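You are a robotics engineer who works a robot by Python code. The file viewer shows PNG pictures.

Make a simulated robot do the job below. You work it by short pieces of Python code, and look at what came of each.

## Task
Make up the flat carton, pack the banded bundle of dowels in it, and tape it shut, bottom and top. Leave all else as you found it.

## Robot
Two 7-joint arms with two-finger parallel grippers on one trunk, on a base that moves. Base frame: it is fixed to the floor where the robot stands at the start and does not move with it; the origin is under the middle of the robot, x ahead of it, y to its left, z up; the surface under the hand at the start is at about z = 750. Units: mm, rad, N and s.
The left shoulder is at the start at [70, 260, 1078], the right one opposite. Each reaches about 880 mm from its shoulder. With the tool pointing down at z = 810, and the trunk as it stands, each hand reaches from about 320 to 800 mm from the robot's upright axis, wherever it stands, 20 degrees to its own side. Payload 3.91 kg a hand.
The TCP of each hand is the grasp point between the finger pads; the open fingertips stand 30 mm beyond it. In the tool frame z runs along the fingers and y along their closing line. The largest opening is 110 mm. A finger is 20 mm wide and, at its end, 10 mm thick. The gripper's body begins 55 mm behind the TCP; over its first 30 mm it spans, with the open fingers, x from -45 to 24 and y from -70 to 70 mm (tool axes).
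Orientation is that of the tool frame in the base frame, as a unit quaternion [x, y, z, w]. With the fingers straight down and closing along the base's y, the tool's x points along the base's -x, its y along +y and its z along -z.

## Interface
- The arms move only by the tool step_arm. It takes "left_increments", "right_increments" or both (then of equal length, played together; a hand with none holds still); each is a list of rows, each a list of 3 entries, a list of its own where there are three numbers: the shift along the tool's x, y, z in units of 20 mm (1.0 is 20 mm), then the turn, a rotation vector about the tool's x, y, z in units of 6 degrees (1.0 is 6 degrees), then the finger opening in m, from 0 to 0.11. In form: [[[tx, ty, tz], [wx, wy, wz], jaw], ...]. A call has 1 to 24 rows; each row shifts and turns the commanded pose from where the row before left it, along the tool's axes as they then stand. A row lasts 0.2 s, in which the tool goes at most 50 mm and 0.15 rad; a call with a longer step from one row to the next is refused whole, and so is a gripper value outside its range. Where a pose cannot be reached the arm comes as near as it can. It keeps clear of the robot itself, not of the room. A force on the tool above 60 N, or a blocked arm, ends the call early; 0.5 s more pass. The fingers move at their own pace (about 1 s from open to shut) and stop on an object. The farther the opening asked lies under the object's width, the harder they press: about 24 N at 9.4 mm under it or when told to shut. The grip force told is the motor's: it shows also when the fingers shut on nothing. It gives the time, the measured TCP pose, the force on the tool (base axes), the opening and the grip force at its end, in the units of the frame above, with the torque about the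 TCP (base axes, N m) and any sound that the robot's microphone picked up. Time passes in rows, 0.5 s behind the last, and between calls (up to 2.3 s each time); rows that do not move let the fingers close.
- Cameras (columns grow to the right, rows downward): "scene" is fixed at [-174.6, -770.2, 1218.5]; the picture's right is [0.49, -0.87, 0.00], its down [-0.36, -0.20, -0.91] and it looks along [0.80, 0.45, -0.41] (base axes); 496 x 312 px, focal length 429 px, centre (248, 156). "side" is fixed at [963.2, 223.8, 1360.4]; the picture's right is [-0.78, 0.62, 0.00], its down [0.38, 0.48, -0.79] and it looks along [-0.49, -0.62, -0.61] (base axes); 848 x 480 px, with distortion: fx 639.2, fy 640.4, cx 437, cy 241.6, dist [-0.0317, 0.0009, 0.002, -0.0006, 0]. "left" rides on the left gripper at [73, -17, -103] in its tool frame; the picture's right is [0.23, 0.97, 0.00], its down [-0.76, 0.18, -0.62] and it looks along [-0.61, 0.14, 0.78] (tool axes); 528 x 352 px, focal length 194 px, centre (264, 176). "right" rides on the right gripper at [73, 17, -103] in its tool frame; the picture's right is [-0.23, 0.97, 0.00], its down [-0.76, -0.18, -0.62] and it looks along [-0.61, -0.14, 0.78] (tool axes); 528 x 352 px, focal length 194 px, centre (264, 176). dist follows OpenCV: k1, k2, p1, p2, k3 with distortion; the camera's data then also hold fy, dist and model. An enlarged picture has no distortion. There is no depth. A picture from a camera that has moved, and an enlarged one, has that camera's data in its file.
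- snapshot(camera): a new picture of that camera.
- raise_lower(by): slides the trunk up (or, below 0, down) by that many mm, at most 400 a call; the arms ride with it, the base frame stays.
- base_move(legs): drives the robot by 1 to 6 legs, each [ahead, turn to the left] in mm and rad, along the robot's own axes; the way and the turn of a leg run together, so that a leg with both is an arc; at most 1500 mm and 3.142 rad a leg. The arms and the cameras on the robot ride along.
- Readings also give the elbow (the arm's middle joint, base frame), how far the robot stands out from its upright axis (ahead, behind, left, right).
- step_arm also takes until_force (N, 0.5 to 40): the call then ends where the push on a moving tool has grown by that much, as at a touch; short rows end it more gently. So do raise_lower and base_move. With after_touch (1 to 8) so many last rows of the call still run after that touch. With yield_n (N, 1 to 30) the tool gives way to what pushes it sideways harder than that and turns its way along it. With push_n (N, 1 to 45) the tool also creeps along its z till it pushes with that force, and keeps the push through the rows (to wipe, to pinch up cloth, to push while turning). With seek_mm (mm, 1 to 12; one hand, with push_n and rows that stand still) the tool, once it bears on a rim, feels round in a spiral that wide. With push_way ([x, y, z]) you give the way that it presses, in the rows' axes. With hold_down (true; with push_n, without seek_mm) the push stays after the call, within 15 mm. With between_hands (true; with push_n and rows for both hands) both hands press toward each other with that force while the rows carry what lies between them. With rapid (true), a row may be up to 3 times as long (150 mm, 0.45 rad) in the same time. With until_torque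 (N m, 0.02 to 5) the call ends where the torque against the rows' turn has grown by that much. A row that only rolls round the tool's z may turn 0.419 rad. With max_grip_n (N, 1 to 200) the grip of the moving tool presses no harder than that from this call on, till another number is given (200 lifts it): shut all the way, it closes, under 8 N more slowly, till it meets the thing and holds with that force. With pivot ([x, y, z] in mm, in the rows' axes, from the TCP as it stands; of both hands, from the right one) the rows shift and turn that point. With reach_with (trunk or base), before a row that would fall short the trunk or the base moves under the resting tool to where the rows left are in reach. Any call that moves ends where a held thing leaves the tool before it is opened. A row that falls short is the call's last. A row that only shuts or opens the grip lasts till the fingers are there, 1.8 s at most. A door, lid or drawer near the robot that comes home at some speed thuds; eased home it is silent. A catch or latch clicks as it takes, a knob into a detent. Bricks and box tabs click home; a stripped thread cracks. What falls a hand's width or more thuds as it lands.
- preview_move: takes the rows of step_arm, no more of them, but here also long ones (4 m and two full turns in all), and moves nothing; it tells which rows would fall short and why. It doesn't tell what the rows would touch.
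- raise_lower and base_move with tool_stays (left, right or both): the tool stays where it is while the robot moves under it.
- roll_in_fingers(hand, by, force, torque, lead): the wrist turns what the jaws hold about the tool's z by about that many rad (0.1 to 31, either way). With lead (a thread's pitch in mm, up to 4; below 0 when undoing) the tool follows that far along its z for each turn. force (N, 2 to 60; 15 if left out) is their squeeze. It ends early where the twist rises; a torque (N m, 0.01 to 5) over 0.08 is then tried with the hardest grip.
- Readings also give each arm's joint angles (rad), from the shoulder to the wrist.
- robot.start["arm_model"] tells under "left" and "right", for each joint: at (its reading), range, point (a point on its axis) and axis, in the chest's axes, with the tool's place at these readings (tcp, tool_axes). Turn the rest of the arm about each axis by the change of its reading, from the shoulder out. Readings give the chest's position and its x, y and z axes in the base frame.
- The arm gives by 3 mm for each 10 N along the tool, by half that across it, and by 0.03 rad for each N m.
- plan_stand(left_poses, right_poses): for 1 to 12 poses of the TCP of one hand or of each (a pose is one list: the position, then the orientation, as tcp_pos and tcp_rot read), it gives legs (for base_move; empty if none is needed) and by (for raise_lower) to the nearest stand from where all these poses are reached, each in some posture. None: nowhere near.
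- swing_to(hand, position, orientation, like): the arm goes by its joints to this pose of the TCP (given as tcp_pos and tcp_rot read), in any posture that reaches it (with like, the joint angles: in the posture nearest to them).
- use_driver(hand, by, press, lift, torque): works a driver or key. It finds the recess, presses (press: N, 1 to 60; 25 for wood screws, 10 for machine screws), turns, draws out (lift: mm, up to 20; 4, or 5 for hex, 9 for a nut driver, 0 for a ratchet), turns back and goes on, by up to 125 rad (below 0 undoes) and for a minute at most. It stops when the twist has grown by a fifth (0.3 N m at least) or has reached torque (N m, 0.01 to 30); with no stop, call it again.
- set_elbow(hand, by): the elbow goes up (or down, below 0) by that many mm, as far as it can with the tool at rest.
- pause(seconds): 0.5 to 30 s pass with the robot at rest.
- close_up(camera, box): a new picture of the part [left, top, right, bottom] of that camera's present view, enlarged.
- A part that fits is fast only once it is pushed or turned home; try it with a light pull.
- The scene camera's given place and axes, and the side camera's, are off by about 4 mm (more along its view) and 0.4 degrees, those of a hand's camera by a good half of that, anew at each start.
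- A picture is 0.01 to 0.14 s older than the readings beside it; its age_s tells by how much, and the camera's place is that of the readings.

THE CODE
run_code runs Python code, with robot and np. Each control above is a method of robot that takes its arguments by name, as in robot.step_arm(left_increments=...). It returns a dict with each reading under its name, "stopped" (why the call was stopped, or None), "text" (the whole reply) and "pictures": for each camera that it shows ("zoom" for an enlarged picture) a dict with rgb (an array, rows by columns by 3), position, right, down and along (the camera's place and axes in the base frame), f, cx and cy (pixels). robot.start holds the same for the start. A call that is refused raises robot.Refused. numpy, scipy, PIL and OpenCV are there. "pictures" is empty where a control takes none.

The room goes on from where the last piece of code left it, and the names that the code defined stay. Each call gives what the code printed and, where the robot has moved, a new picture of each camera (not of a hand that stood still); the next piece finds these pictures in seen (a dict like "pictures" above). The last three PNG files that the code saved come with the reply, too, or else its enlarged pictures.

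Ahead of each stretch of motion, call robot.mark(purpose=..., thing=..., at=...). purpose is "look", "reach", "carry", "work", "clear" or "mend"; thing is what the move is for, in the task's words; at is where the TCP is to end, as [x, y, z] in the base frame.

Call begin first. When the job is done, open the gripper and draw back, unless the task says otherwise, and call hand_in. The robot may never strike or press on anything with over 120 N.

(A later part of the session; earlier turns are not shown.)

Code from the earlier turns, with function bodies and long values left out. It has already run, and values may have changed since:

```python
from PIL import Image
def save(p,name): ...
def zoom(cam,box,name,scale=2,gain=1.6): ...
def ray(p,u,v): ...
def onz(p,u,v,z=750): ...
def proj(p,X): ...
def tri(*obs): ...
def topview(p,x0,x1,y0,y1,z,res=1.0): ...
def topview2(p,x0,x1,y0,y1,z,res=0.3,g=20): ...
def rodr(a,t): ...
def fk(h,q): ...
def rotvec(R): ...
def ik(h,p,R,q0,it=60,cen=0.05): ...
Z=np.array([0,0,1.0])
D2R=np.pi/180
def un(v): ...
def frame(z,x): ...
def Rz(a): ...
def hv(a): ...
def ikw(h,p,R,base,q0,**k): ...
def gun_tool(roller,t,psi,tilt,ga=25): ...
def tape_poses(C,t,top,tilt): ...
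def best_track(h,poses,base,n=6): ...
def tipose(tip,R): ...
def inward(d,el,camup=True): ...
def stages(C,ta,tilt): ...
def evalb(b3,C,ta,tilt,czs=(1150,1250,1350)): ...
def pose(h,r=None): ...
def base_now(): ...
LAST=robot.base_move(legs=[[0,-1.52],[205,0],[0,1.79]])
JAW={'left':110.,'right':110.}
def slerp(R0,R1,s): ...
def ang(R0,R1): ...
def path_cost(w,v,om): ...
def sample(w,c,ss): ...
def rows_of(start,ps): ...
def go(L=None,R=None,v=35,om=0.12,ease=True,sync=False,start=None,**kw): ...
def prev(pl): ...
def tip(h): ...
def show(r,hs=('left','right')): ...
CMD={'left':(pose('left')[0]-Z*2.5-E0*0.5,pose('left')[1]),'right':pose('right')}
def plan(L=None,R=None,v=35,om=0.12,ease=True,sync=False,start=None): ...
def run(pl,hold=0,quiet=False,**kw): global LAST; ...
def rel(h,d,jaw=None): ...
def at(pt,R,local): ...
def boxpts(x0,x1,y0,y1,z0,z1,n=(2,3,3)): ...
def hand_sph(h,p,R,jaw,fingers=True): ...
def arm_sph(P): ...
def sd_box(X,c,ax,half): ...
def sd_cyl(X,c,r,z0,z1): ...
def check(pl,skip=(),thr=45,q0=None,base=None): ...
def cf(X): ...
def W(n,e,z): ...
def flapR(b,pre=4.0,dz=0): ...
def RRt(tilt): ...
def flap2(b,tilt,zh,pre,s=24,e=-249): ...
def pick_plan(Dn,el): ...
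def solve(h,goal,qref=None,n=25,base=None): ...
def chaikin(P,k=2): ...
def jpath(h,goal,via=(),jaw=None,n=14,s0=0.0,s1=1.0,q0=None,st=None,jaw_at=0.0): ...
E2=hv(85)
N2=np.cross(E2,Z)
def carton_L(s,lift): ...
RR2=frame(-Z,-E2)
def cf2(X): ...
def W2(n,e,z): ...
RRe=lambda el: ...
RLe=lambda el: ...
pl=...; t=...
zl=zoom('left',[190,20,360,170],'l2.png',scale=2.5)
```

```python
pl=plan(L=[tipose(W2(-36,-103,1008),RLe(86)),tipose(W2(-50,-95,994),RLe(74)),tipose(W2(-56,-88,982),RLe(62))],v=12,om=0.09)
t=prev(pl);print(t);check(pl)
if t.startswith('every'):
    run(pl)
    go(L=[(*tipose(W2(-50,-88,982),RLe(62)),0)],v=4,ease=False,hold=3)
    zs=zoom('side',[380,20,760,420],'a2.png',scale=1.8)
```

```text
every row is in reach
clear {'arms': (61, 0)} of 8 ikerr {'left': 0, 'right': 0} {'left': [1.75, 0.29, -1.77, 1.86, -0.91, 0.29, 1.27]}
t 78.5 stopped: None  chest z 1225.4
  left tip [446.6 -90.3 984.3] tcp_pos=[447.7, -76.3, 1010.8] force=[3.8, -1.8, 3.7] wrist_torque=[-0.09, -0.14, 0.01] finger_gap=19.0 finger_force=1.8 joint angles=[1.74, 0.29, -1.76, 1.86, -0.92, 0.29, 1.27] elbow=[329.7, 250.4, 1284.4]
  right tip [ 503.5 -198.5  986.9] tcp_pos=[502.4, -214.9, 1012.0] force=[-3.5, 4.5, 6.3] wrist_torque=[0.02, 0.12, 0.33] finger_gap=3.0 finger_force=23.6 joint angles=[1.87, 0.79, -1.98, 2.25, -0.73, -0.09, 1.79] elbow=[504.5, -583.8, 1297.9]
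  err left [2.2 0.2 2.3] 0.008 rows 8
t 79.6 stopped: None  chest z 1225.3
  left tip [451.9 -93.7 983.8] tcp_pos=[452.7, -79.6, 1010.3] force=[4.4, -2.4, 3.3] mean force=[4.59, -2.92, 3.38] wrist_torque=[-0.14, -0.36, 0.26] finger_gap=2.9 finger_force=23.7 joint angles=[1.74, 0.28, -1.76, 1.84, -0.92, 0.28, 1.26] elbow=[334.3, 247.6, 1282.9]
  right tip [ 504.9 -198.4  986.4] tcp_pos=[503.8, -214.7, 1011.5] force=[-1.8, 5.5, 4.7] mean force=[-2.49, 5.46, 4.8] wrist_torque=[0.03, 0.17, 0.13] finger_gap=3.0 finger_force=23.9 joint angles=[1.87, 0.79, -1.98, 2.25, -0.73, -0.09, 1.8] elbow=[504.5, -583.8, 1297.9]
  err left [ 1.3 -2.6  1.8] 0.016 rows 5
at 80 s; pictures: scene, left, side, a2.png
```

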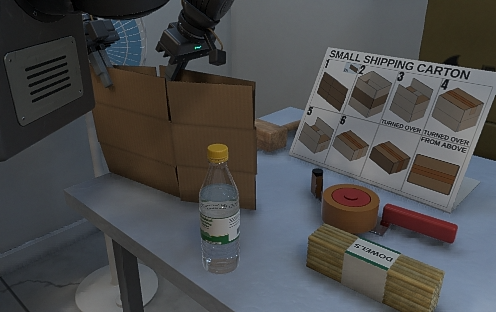

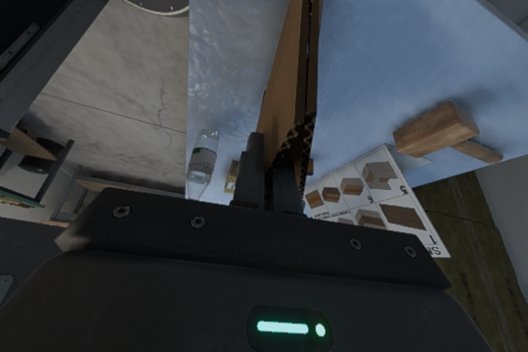

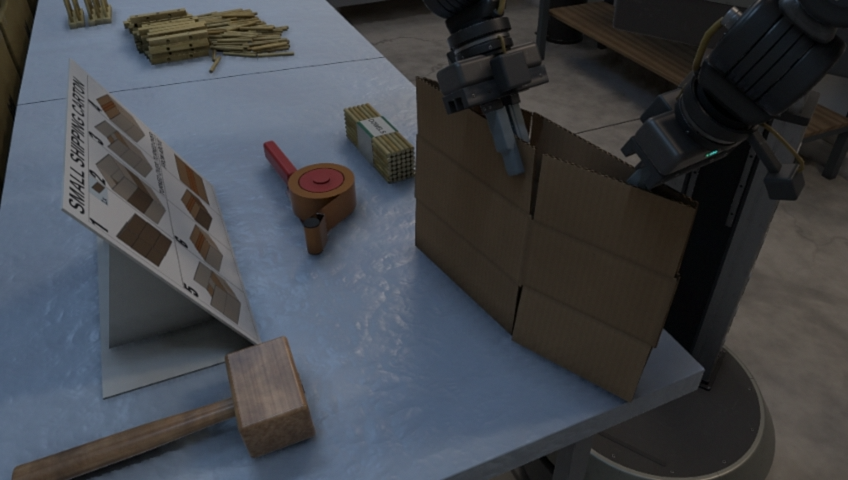

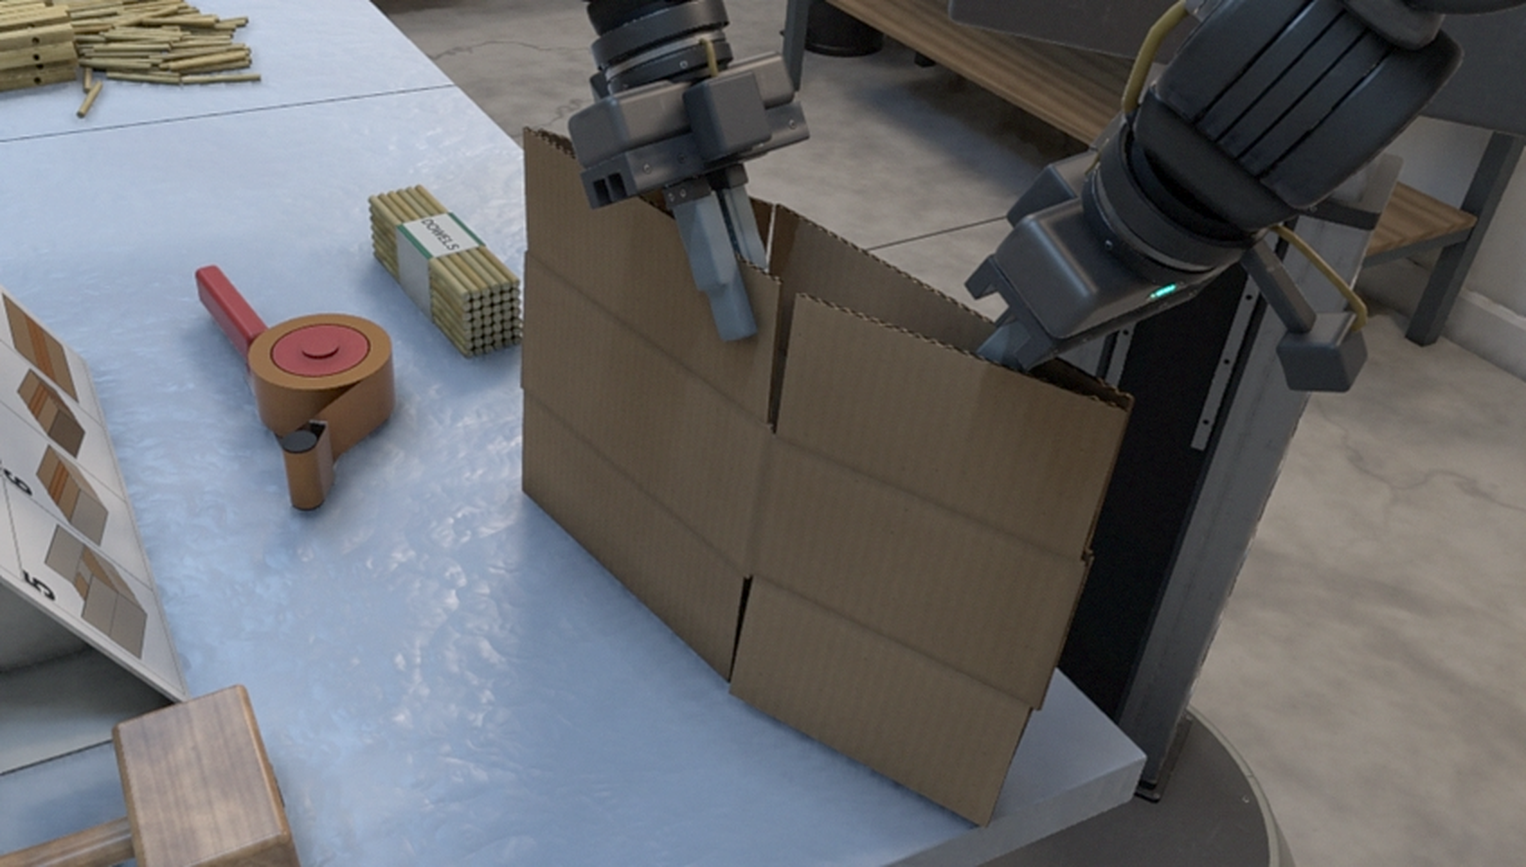

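```python
Ws=171.;th0=np.arcsin((cf2(tip('right'))[0]-cf2(tip('left'))[0]-3.2)/Ws);print('th0',th0/D2R)
tl0=tip('left').copy();tr0=tip('right').copy()
C0=W2((cf2(tl0)[0]+cf2(tr0)[0])/2,-171.5-120+Ws*np.cos(th0)/2+1,0)
def sleeve(th,C,yaw,dz):
    d=N2*Ws*(np.sin(th*D2R)-np.sin(th0))-E2*Ws*(np.cos(th*D2R)-np.cos(th0));Y=Rz((yaw-85)*D2R);C=np.array([C[0],C[1],dz])
    return tipose(C+Y@(tl0-C0-d/2),Y@RLe(62)),tipose(C+Y@(tr0-C0+d/2),Y@RRe(57))
CF=np.array([500,-195,0.])
def sl_path(ths,dz=4):
    out=[sleeve(th,C0+(CF-C0)*min(1,(th-20)/70),85-8*min(1,(th-20)/70),dz) for th in ths]
    return [o[0] for o in out],[o[1] for o in out]
L_,R_=sl_path(np.arange(21,131,6));pl=plan(L=L_,R=R_,v=10,sync=True);print(prev(pl));check(pl)
L_,R_=sl_path(np.linspace(21,60,8));pl=plan(L=L_,R=R_,v=10,sync=True)
robot.mark(purpose='work',thing='flat carton',at=sl_path([90])[1][0][0].tolist())
run(pl,hold=2)
```

```text
th0 20.075859292695093
every row is in reach
clear {'arms': (25, 20)} of 21 ikerr {'left': 0, 'right': 0} {'left': [1.72, 0.04, -1.69, 1.75, -0.96, 0.29, 1.28], 'right': [1.65, 0.43, -1.65, 1.71, -0.96, -0.07, 1.81]}
t 82.1 stopped: None  chest z 1225.4
  left tip [ 427.9 -110.7  987.1] tcp_pos=[430.4, -96.7, 1013.5] force=[-1.3, 2.2, -0.9] mean force=[-1.1, 2.73, -0.33] wrist_torque=[-0.07, 0.04, 0.19] finger_gap=2.7 finger_force=23.9 joint angles=[1.75, 0.25, -1.75, 1.88, -0.93, 0.3, 1.26] elbow=[335.7, 237.0, 1287.9]
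  right tip [ 572.9 -158.5  990. ] tcp_pos=[570.3, -174.7, 1015.1] force=[1.5, -2.5, -0.8] mean force=[1.04, -2.81, -1.01] wrist_torque=[0.08, -0.15, 0.13] finger_gap=3.0 finger_force=23.8 joint angles=[1.85, 0.67, -1.96, 2.0, -0.72, -0.02, 1.8] elbow=[519.3, -544.2, 1302.4]
  err left [ 0.8 -0.3 -0.8] 0.009 rows 12
  err right [ 0.7  1.  -0.4] 0.009 rows 12
at 82 s; pictures: scene, right, left, side
```

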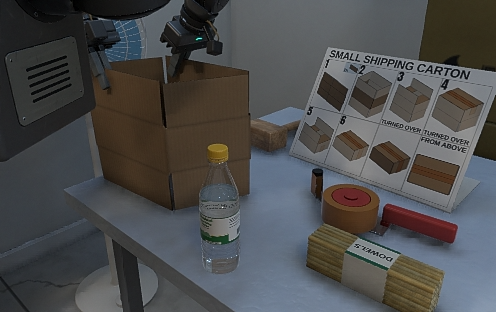

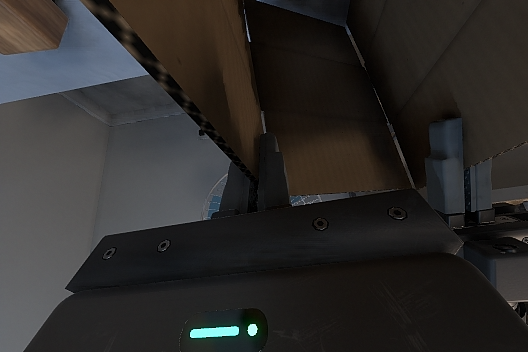

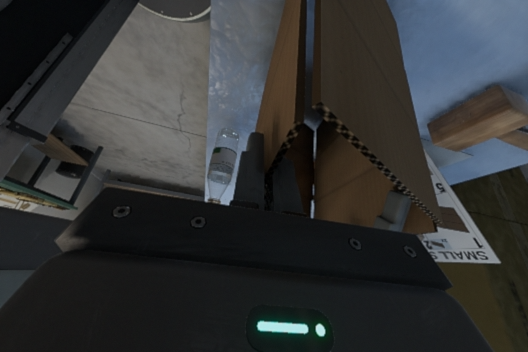

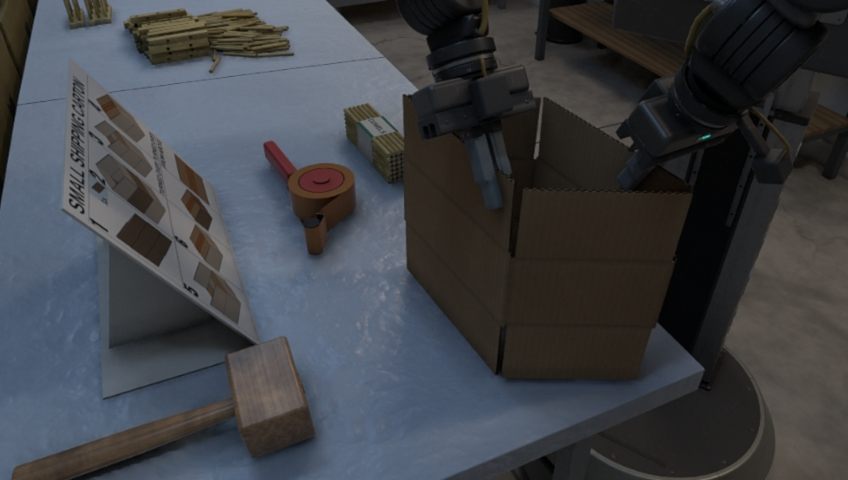

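```python
def tau(th,yaw=77):
    E=hv(yaw);N=np.cross(E,Z);tg=N*np.cos(th*D2R)+E*np.sin(th*D2R);rd=N*np.sin(th*D2R)-E*np.cos(th*D2R)
    F=(np.array(LAST['right_mean force'])-np.array(LAST['left_mean force']))/2
    print('theta',th,'tau',round(-F@tg*0.171,3),'radial',round(F@rd,2))
L_,R_=sl_path(np.linspace(64,122,12));run(plan(L=L_,R=R_,v=11,sync=True),hold=3);tau(122)
Image.fromarray(robot.snapshot(camera='side')['pictures']['side']['rgb']).save('a2.png')
L_,R_=sl_path(np.linspace(118,90,6));run(plan(L=L_,R=R_,v=11,sync=True),hold=4);tau(90)
```

```text
t 85.0 stopped: None  chest z 1225.0
  left tip [ 427.8 -183.1  986.6] tcp_pos=[431.0, -169.4, 1013.1] force=[0.1, -0.4, 0.2] mean force=[-0.12, 1.44, -0.34] wrist_torque=[0.0, -0.02, 0.1] finger_gap=2.7 finger_force=23.6 joint angles=[1.75, 0.06, -1.74, 1.79, -0.91, 0.3, 1.3] elbow=[362.2, 169.9, 1287.2]
  right tip [604.7 -69.4 989.4] tcp_pos=[601.1, -85.5, 1014.5] force=[-0.2, -1.5, -0.8] mean force=[-0.25, -1.38, -0.82] wrist_torque=[0.12, -0.03, 0.09] finger_gap=3.0 finger_force=24.0 joint angles=[1.81, 0.43, -1.93, 1.75, -0.72, 0.0, 1.88] elbow=[536.8, -451.6, 1299.5]
  err left [ 1.4  1.  -1.2] 0.005 rows 14
  err right [-0.2  0.1 -1. ] 0.008 rows 14
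theta 122 tau 0.224 radial -0.52
t 87.1 stopped: None  chest z 1225.3
  left tip [ 425.3 -138.1  986.7] tcp_pos=[428.4, -124.4, 1013.2] force=[0.3, 0.2, 0.7] mean force=[-0.06, 0.3, -0.24] wrist_torque=[-0.05, -0.04, 0.09] finger_gap=2.7 finger_force=24.2 joint angles=[1.75, 0.18, -1.74, 1.86, -0.92, 0.32, 1.24] elbow=[350.5, 212.3, 1289.3]
  right tip [ 606.  -116.9  992.6] tcp_pos=[602.4, -133.0, 1017.7] force=[-0.2, 0.0, -1.9] mean force=[-0.24, -0.5, -1.12] wrist_torque=[0.11, -0.09, 0.07] finger_gap=3.0 finger_force=24.3 joint angles=[1.83, 0.55, -1.95, 1.83, -0.72, 0.0, 1.84] elbow=[527.6, -495.1, 1298.0]
  err left [ 1.2 -1.1 -1.1] 0.005 rows 10
  err right [-1.4 -0.3  2.2] 0.007 rows 10
theta 90 tau 0.07 radial 0.0
at 87 s; pictures: scene, right, left, side, a2.png
```

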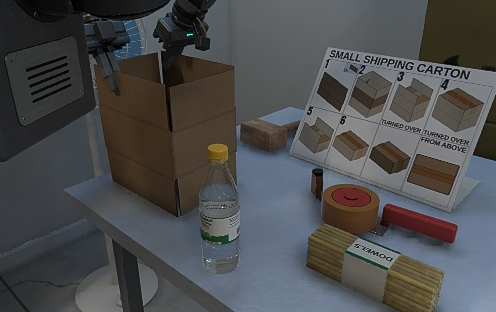

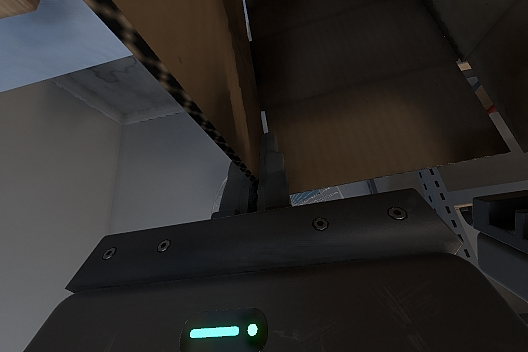

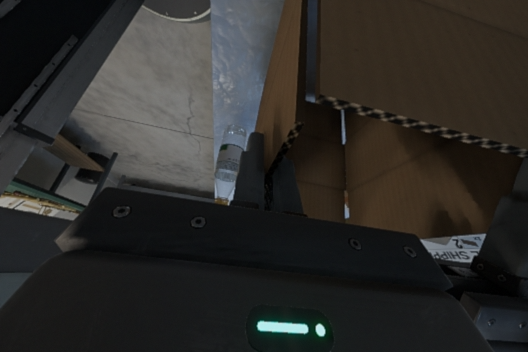

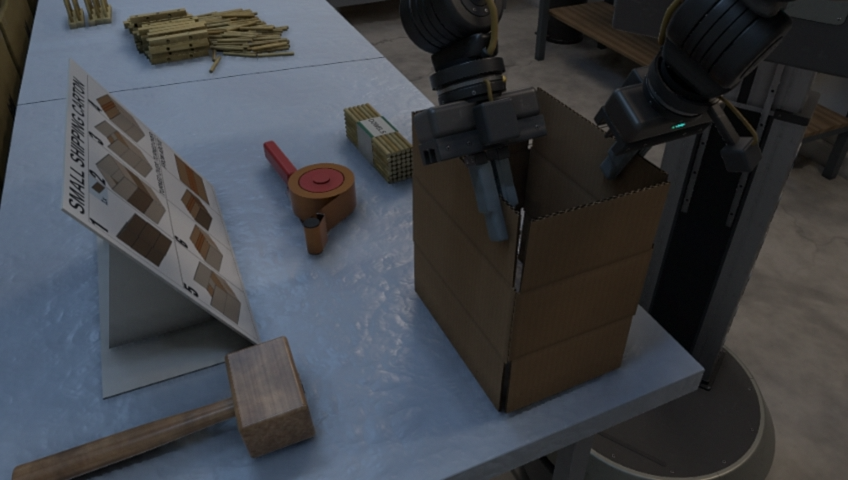

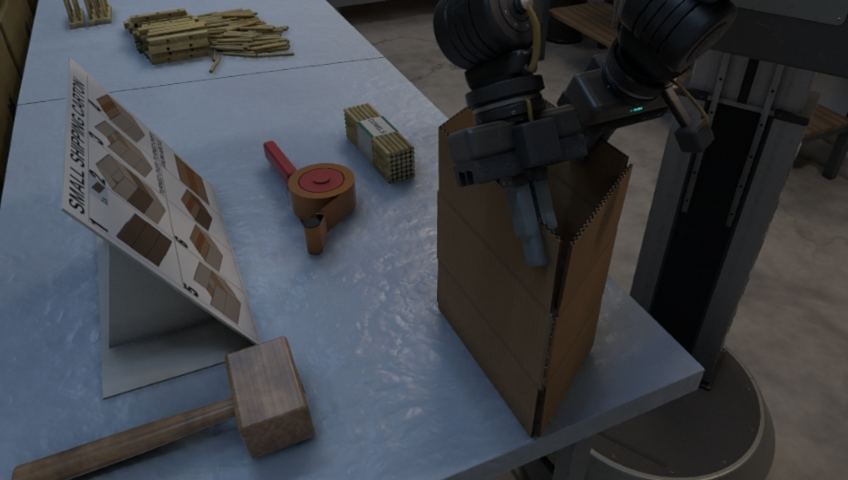

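```python
def meas(n=6,dt=0.5):
    global LAST
    A=[]
    for i in range(n):
        LAST=robot.pause(seconds=dt)
        A.append([LAST.get(h+'_mean force',LAST[h+'_force']) if k==0 else LAST[h+'_wrist_torque'] for h in ('left','right') for k in (0,1)])
    return np.array(A,float).mean(0)
def tau2(A,th=90,yaw=77):
    E=hv(yaw);N=np.cross(E,Z);tg=N*np.cos(th*D2R)+E*np.sin(th*D2R);F=(A[2]-A[0])/2
    print('tauF',round(-F@tg*0.171,3),'tauT',round(A[1][2]+A[3][2],3),np.round(A,2).tolist())
tau2(meas())
```

```text
tauF 0.116 tauT 0.088 [[0.55, 0.57, -0.06], [-0.06, -0.04, 0.07], [-0.23, -0.64, -1.24], [0.12, -0.08, 0.02]]
at 90 s; pictures: scene, side
```

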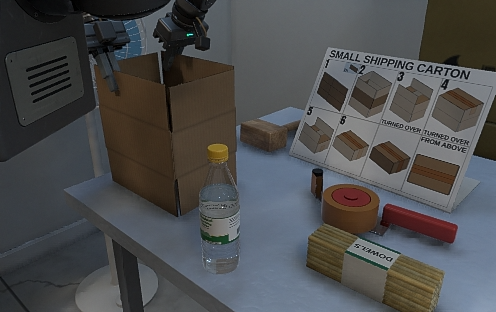

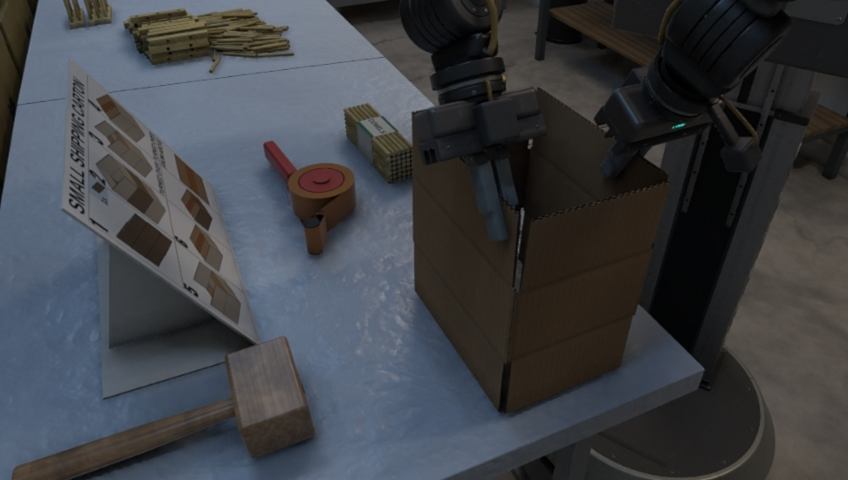

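```python
def sl_path2(ths):
    L_,R_=sl_path(ths);E=hv(77);oL=[];oR=[]
    for th,l,r in zip(ths,L_,R_):
        a=np.clip((th-100)/45,0,1)*10*D2R
        for o,(p,R),s in ((oL,l,-1),(oR,r,1)):
            hp=np.array([p[0],p[1],944.]);Q=rodr(E,s*a);o.append((hp+Q@(p-hp),Q@R))
    return oL,oR
L_,R_=sl_path2(np.linspace(95,152,12));pl=plan(L=L_,R=R_,v=11,sync=True);t=prev(pl);print(t);check(pl)
if t.startswith('every'):
    run(pl,hold=3);tau(152)
    Image.fromarray(robot.snapshot(camera='side')['pictures']['side']['rgb']).save('a2.png')
    if not LAST['stopped']:
        L_,R_=sl_path2(np.linspace(147,90,12));run(plan(L=L_,R=R_,v=11,sync=True),hold=1);tau2(meas(4))
```

```text
every row is in reach
clear {'arms': (31, 9)} of 10 ikerr {'left': 0, 'right': 0} {'left': [1.71, 0.02, -1.69, 1.82, -0.91, 0.09, 1.27], 'right': [1.66, 0.38, -1.7, 1.6, -0.87, 0.11, 1.87]}
t 92.8 stopped: None  chest z 1225.8
  left tip [ 448.1 -213.4  986.2] tcp_pos=[446.3, -199.3, 1012.6] force=[2.7, 14.1, -0.5] mean force=[3.1, 14.74, 0.18] wrist_torque=[0.35, -0.11, 0.78] finger_gap=6.0 finger_force=24.6 joint angles=[1.74, 0.01, -1.73, 1.82, -0.88, 0.09, 1.31] elbow=[370.0, 150.5, 1286.4]
  right tip [584.9 -38.8 990.2] tcp_pos=[586.0, -55.2, 1015.3] force=[-3.0, -13.5, -1.4] mean force=[-2.74, -14.42, -0.78] wrist_torque=[-0.25, 0.08, 0.8] finger_gap=6.6 finger_force=24.0 joint angles=[1.78, 0.36, -1.9, 1.62, -0.72, 0.19, 1.92] elbow=[538.1, -423.4, 1291.5]
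  err left [ 3.8  5.  -0.7] 0.038 rows 13
  err right [-2.7 -3.5  0.9] 0.033 rows 13
theta 152 tau 1.259 radial -12.92
t 95.4 stopped: None  chest z 1226.4
  left tip [ 424.5 -136.3  986.1] tcp_pos=[427.7, -122.5, 1012.6] force=[-0.7, 0.2, -1.1] wrist_torque=[-0.06, 0.08, 0.06] finger_gap=2.8 finger_force=24.0 joint angles=[1.75, 0.18, -1.75, 1.85, -0.91, 0.32, 1.24] elbow=[347.2, 209.2, 1288.1]
  right tip [ 607.2 -115.9  989. ] tcp_pos=[603.4, -131.8, 1014.2] force=[1.5, 0.1, -0.8] wrist_torque=[0.16, -0.14, 0.01] finger_gap=3.2 finger_force=24.1 joint angles=[1.83, 0.54, -1.96, 1.84, -0.72, -0.0, 1.84] elbow=[530.1, -498.1, 1301.0]
  err left [ 0.5  0.8 -1.7] 0.005 rows 11
  err right [-0.4  0.9 -1.3] 0.008 rows 11
tauF 0.018 tauT 0.048 [[-1.4, 0.48, -0.15], [-0.09, 0.04, 0.06], [1.38, -0.38, -1.04], [0.18, -0.16, -0.01]]
at 97 s; pictures: scene, side, a2.png
```

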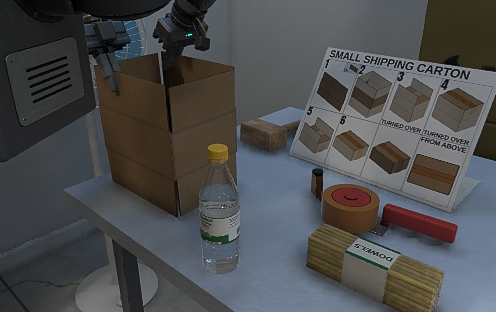

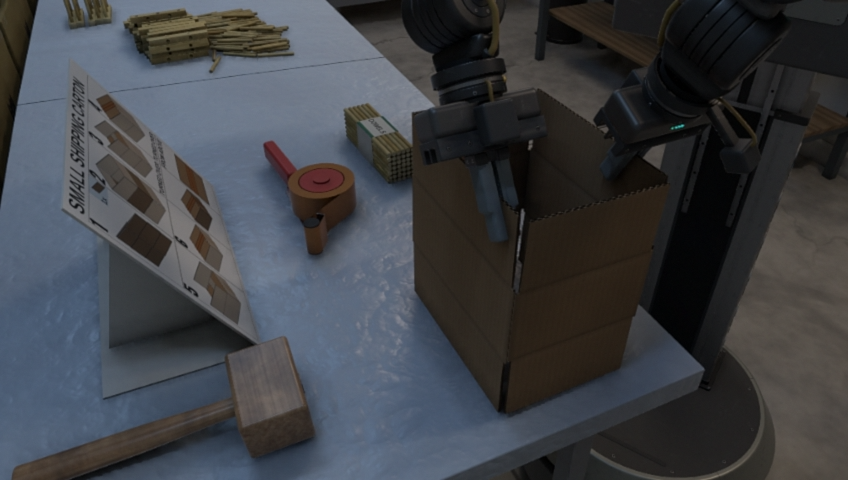

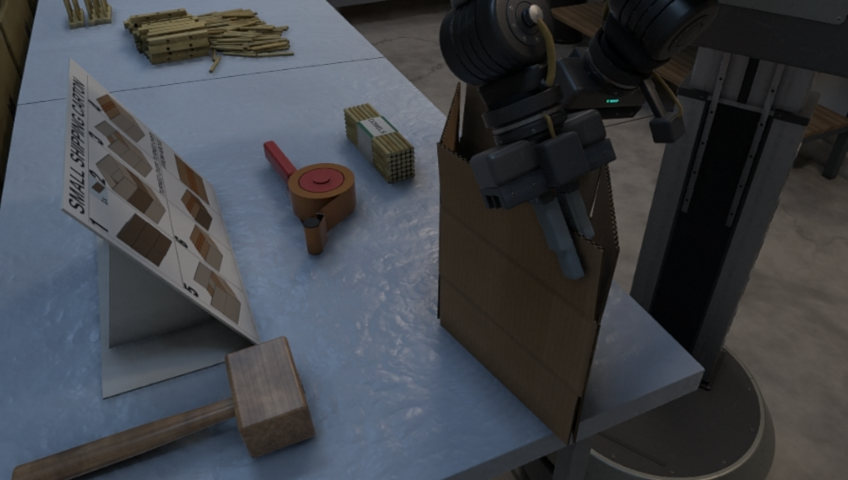

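```python
robot.mark(purpose='carry',thing='flat carton',at=(CMD['right'][0]-Z*4).tolist())
go(L=[rel('left',-Z*4)],R=[rel('right',-Z*4)],v=2,ease=False,quiet=True)
print(LAST['left_force'],LAST['right_force'])
robot.mark(purpose='clear',thing='flat carton',at=(CMD['right'][0]+Z*60).tolist())
go(L=[rel('left',[0,0,0],26)],R=[rel('right',[0,0,0],26)],hold=1,quiet=True)
E=hv(77);N=np.cross(E,Z);C=CF.copy()
def on_flap(H,d,phi,r,R,jaw,off=0):
    f=Z*np.cos(phi*D2R)+d*np.sin(phi*D2R);m=-d*np.cos(phi*D2R)+Z*np.sin(phi*D2R)
    cs=np.array([[x,y,0] for x in (-10,10) for y in (-(jaw/2+9),jaw/2+9)])@R.T
    return (*tipose(H+f*r+m*(1.8+off-(cs@m).min()),R),jaw)
HL=C+E*119+Z*935.5;HR=C-E*119+Z*935.5
gl=on_flap(HL,-E,0,66,inward(-E,45,False),26,14);gr=on_flap(HR,E,0,66,inward(E,45,False),26,14)
def curve(h,via,goal,n=10,s0=0.0,s1=1.0,jaw_at=0.0,st=None):
    st=st or CMD[h];P=chaikin([st[0],*via,goal[0]]);c=np.r_[0,np.cumsum(np.linalg.norm(np.diff(P,axis=0),axis=1))+1e-9];c/=c[-1]
    return [(np.array([np.interp(s,c,P[:,k]) for k in range(3)]),slerp(st[1],goal[1],np.clip((s-s0)/(s1-s0),0,1)),goal[2] if len(goal)>2 and s>jaw_at else JAW[h]) for s in np.linspace(0,1,n+1)[1:]]
def zz(p,z): return np.array([p[0],p[1],z],float)
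pl=plan(L=curve('left',[zz(CMD['left'][0]+E*15,1078),zz(gl[0]-E*5,1078)],gl,n=24),R=curve('right',[zz(CMD['right'][0]-E*15,1078),zz(CMD['right'][0]-E*70-N*20,1078),zz(gr[0]+E*60,1078),zz(gr[0]+E*5,1078)],gr,n=30),v=25)
t=prev(pl);print(t);check(pl)
zs=zoom('side',[380,20,760,420],'a2.png',scale=1.8)
```

```text
err left [ 1.9  1.  -0. ] 0.012 rows 2
  err right [-0.7  2.6  1.6] 0.012 rows 2
[-1.4, 1.6, 5.1] [1.5, -0.7, -0.2]
  err left [ 2.1  1.1 -0.1] 0.014 rows 2
  err right [-1.   0.8  0.1] 0.006 rows 2
right hand would fall short: row 12, 14 (row 12: joint 4 at its end (1 is at the shoulder); short by 9.0 mm and 0.0 rad; another posture of the arm reaches the last pose; with reach_with the robot looks for a place from which the rows are in reach)
clear {'arms': (61, 0)} of 16 ikerr {'left': 0, 'right': 16} {'left': [1.67, 0.26, -1.79, 1.31, -0.89, 0.79, 0.77], 'right': [2.3, 1.36, -2.54, 2.48, -0.52, -0.07, 1.5]}
at 100 s; pictures: scene, right, left, side, a2.png
```

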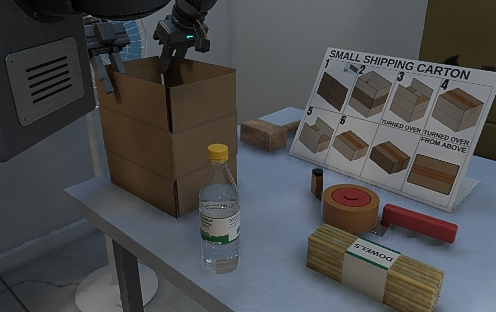

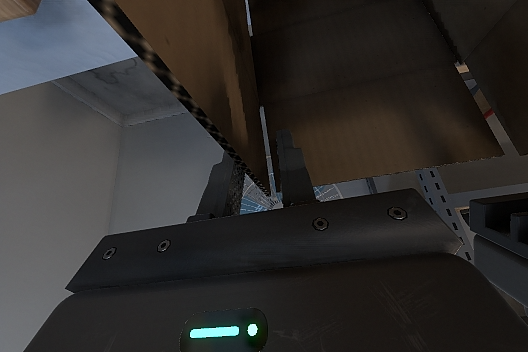

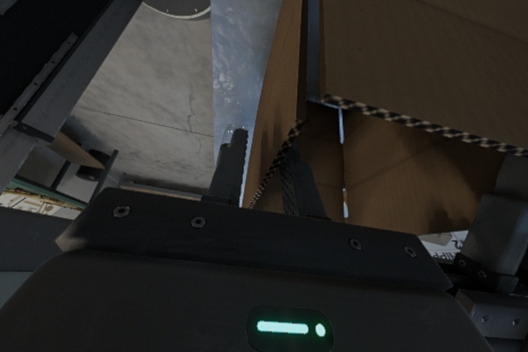

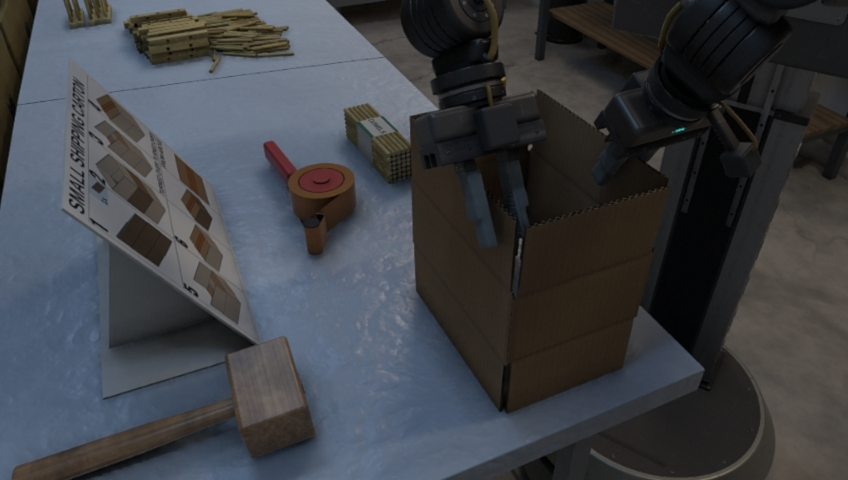

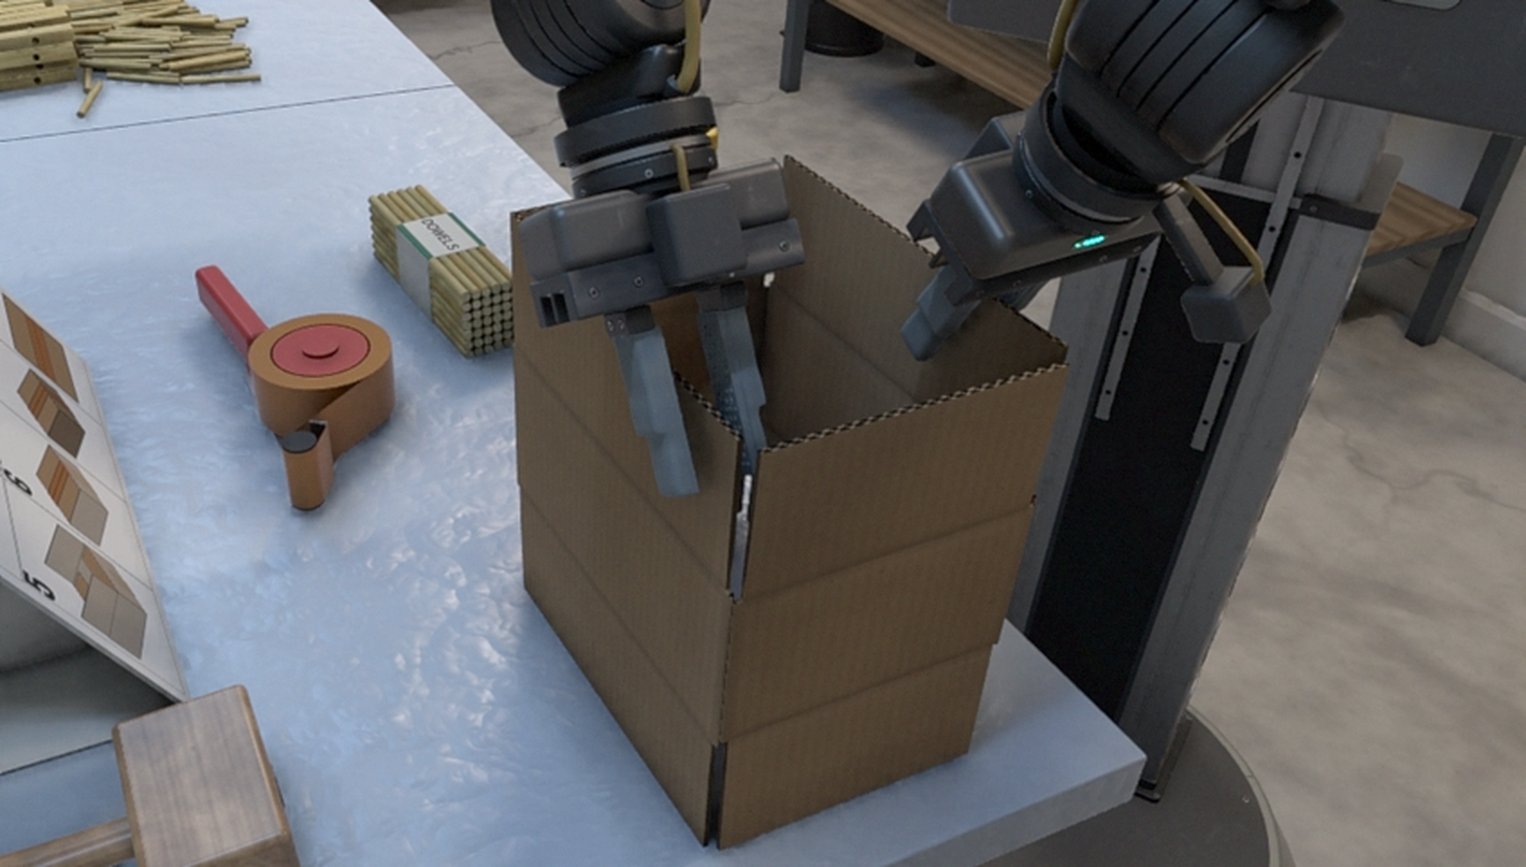

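```python
def quad(p,uvs,z):
    X=np.array([onz(p,u,v,z) for u,v in uvs]) # far-left, near-left, near-right, far-right
    e=un(X[0]+X[1]-X[2]-X[3]);n=un(X[0]+X[3]-X[1]-X[2])
    print('centre',X.mean(0),'yaw',round(np.arctan2(e[1],e[0])/D2R,1),'theta',round(90+np.arcsin(e@n)/D2R,1),'sides',[round(float(np.linalg.norm(X[i]-X[(i+1)%4])),1) for i in range(4)]);return X
X=quad(zs,[(740,437),(1067,350),(785,155),(511,213)],1025)
p,R=pose('right');print('finger check',proj(zs,[p+R@[10,-23,30],p+R@[-10,-23,30]]))
C=zz(X.mean(0),0)+[-2,-2,0]
HL=C+E*119+Z*935.5;HR=C-E*119+Z*935.5
gl=on_flap(HL,-E,0,68,inward(-E,62,False),26,12);gr=on_flap(HR,E,0,68,inward(E,62,False),26,12)
pl=plan(L=curve('left',[zz(CMD['left'][0]+E*15,1072),zz(gl[0]-E*2,1072)],gl,n=24),R=curve('right',[zz(CMD['right'][0]-E*15,1072),zz(CMD['right'][0]-E*70-N*20,1072),zz(gr[0]+E*60,1070),zz(gr[0]+E*2,1070)],gr,n=30),v=25)
t=prev(pl);print(t);check(pl)
if t.startswith('every'):
    robot.mark(purpose='reach',thing='carton bottom flaps',at=gr[0].tolist());run(pl)
    zs=zoom('side',[380,20,760,420],'a2.png',scale=1.8)
```

```text
centre [ 510.  -188.7 1025. ] yaw 77.7 theta 88.2 sides [170.7, 235.6, 173.2, 230.4]
finger check [[666.6 491.5]
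 [686.4 493.2]]
every row is in reach
clear {'arms': (60, 2)} of 15 ikerr {'left': 0, 'right': 1} {'left': [1.81, 0.15, -1.89, 1.33, -0.99, 0.66, 0.82], 'right': [2.33, 1.03, -2.45, 2.48, -0.7, -0.06, 1.84]}
t 103.5 stopped: None  chest z 1226.2
  left tip [ 539.8  -53.4 1002.9] tcp_pos=[543.0, -39.9, 1029.5] force=[-0.2, -0.3, 0.6] wrist_torque=[-0.02, -0.02, -0.02] finger_gap=25.7 finger_force=0.1 joint angles=[1.82, 0.14, -1.91, 1.34, -0.96, 0.67, 0.84] elbow=[352.1, 199.5, 1309.3]
  right tip [ 477.4 -330.  1003.7] tcp_pos=[474.2, -343.7, 1030.2] force=[-0.5, -1.1, 1.1] wrist_torque=[0.01, 0.01, -0.01] finger_gap=26.4 finger_force=0.1 joint angles=[2.04, 1.13, -1.99, 2.5, -0.96, -0.03, 1.88] elbow=[425.5, -696.4, 1298.5]
  err left [-0.  -0.9 -0.5] 0.01 rows 15
  err right [ 1.2 -1.3  0.2] 0.004 rows 15
at 104 s; pictures: scene, right, left, side, a2.png
```

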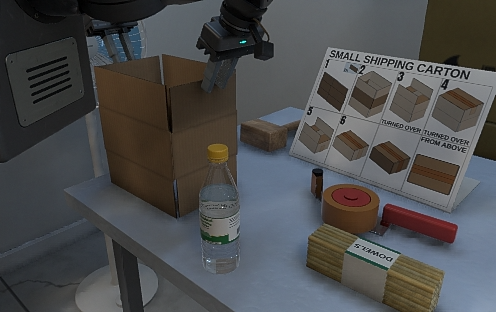

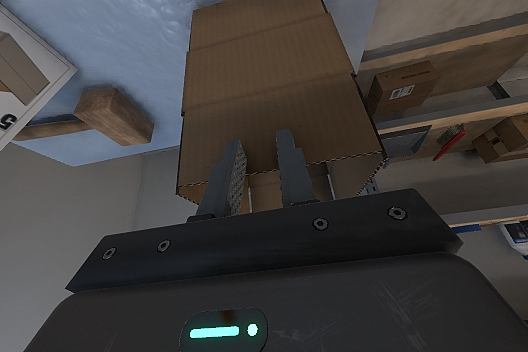

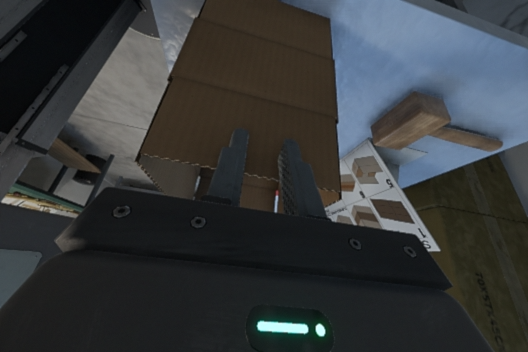

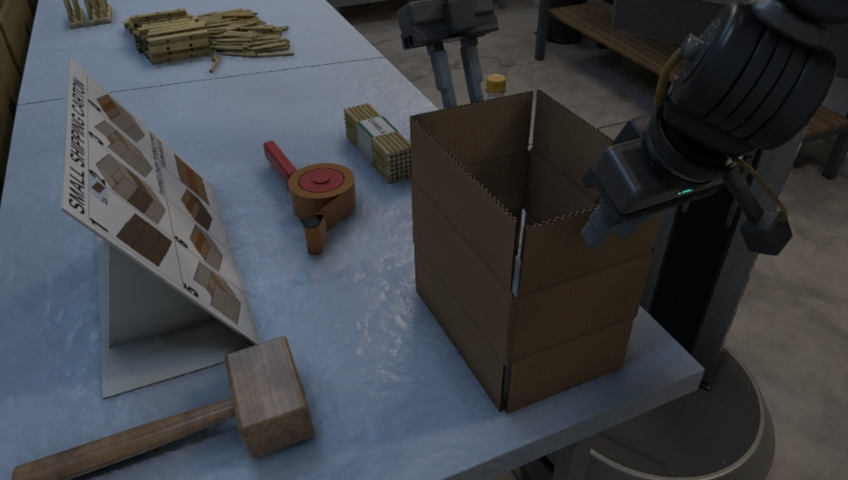

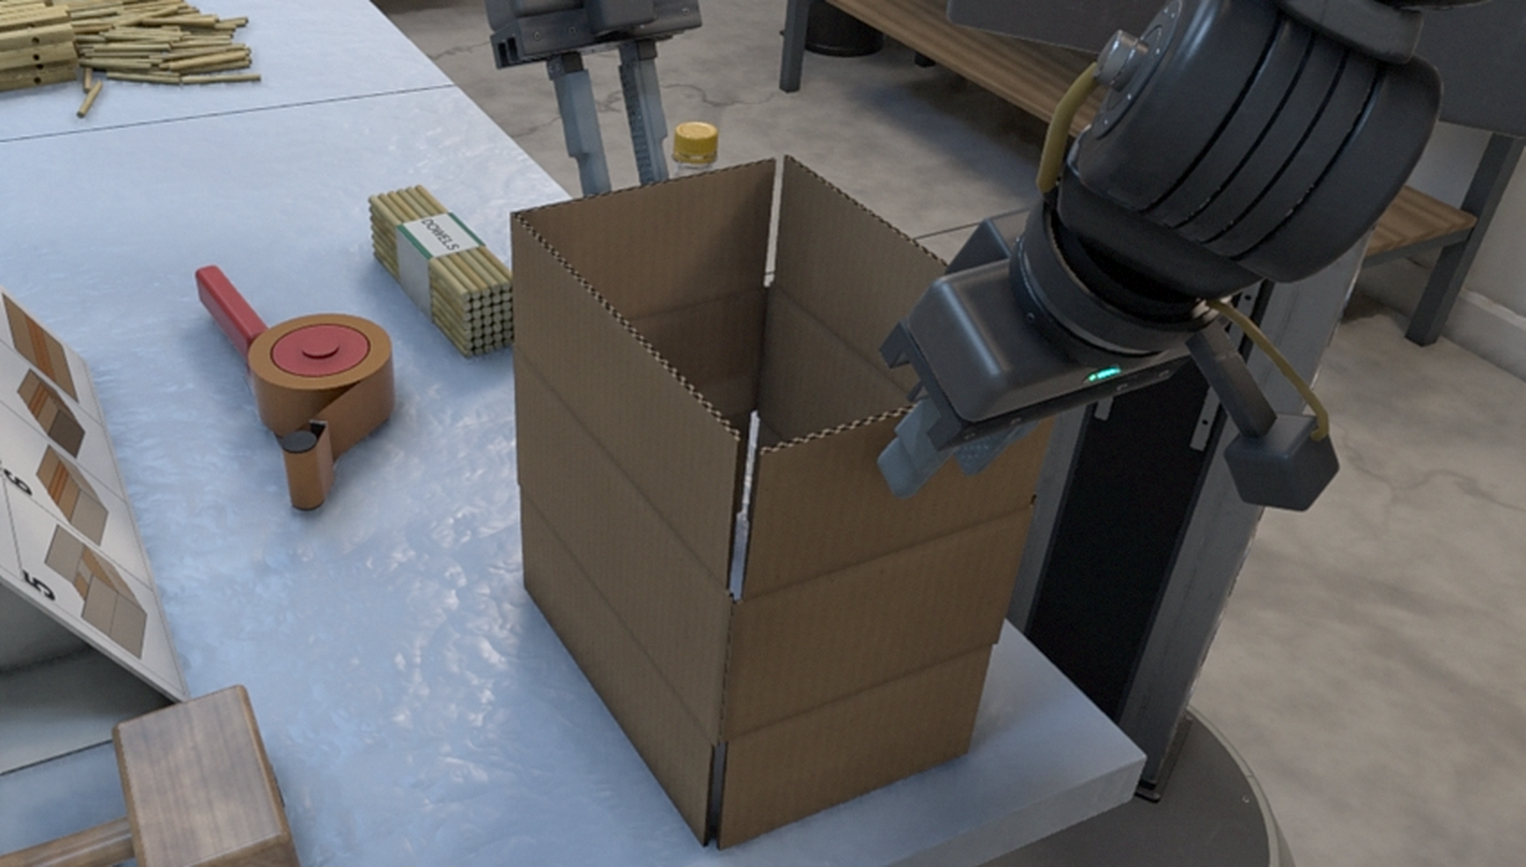

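```python
def short_fold(phis,hz=935.5,r0=68,jaw=26):
    L_=[];R_=[]
    for ph in phis:
        el=np.interp(ph,[0,60,90,140],[62,62,70,84]);r=np.interp(ph,[0,60,90,140],[r0,r0-2,r0-4,r0-6])
        L_.append(on_flap(C+E*119+Z*hz,-E,ph,r,inward(-E,el,False),jaw));R_.append(on_flap(C-E*119+Z*hz,E,ph,r,inward(E,el,False),jaw))
    return L_,R_
robot.mark(purpose='work',thing='carton bottom flaps',at=short_fold([130])[1][0][0].tolist())
L_,R_=short_fold(np.arange(0,51,10));run(plan(L=L_,R=R_,v=9,sync=True),hold=2)
```

```text
t 106.1 stopped: None  chest z 1226.5
  left tip [ 524.6 -121.   980. ] tcp_pos=[527.8, -107.5, 1006.6] force=[1.0, 3.5, 2.3] mean force=[1.12, 3.77, 1.04] wrist_torque=[0.06, -0.04, -0.04] finger_gap=25.7 finger_force=0.1 joint angles=[1.76, 0.05, -1.85, 1.39, -0.94, 0.55, 0.96] elbow=[364.8, 168.8, 1290.0]
  right tip [ 491.6 -259.7  981.9] tcp_pos=[488.3, -273.3, 1008.4] force=[-0.9, -4.0, 0.3] mean force=[-0.28, -4.07, 0.94] wrist_torque=[-0.06, 0.02, -0.01] finger_gap=26.4 finger_force=0.1 joint angles=[1.93, 0.88, -2.0, 2.4, -0.87, -0.16, 1.98] elbow=[485.7, -619.6, 1304.7]
  err left [ 0.8  0.6 -1. ] 0.011 rows 12
  err right [-0.6  0.   0.8] 0.006 rows 12
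at 106 s; pictures: scene, right, left, side
```

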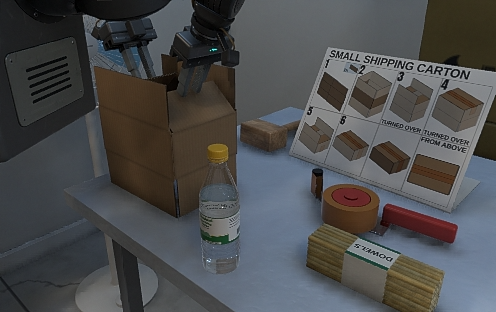

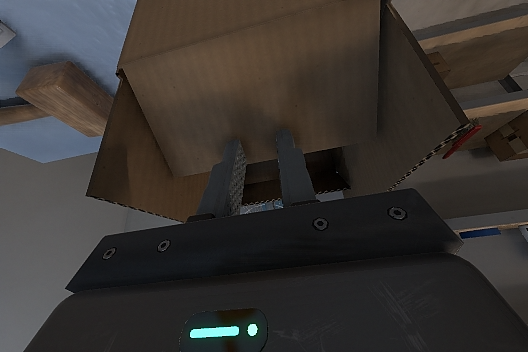

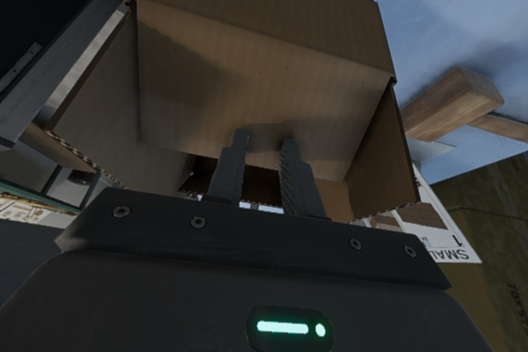

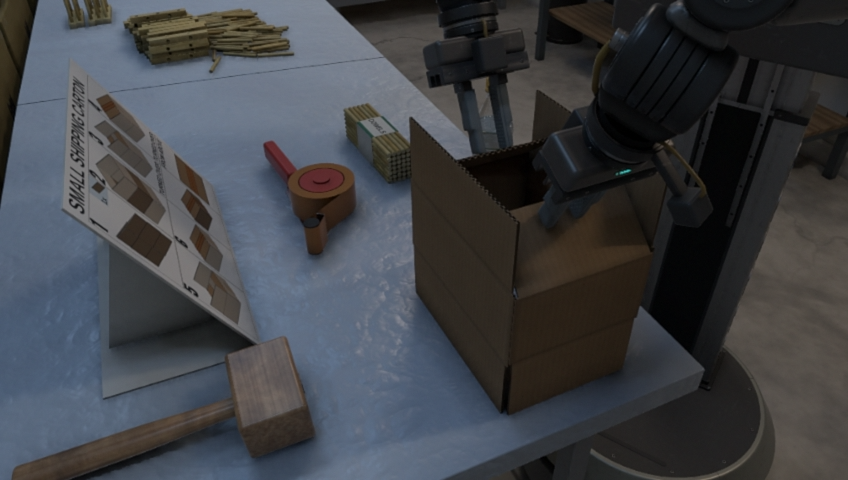

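```python
L_,R_=short_fold(np.arange(60,131,10));pl=plan(L=L_,R=R_,v=10,sync=True);t=prev(pl);print(t);check(pl)
if t.startswith('every'): run(pl,hold=3)
```

```text
every row is in reach
clear {'arms': (68, 8)} of 10 ikerr {'left': 0, 'right': 0} {'left': [1.71, -0.16, -1.95, 1.31, -1.09, 0.32, 0.99], 'right': [1.73, 0.6, -1.94, 2.19, -1.13, -0.13, 2.08]}
t 108.8 stopped: None  chest z 1226.6
  left tip [ 523.4 -128.   902. ] tcp_pos=[524.6, -123.4, 931.6] force=[-1.0, -2.8, 2.8] mean force=[-0.54, -1.73, 2.73] wrist_torque=[-0.06, 0.0, -0.02] finger_gap=25.7 finger_force=0.0 joint angles=[1.73, -0.17, -1.99, 1.32, -1.04, 0.35, 1.01] elbow=[383.0, 85.3, 1271.3]
  right tip [ 492.4 -252.3  903.4] tcp_pos=[491.1, -257.0, 933.0] force=[-0.9, 3.4, 0.9] mean force=[0.4, 3.38, 1.52] wrist_torque=[0.08, 0.05, -0.02] finger_gap=26.3 finger_force=0.3 joint angles=[1.83, 0.56, -2.09, 2.2, -1.0, -0.13, 2.1] elbow=[530.6, -504.7, 1298.4]
  err left [ 0.9 -0.7 -0.6] 0.007 rows 13
  err right [-1.2  1.7  0.8] 0.01 rows 13
at 109 s; pictures: scene, right, left, side
```

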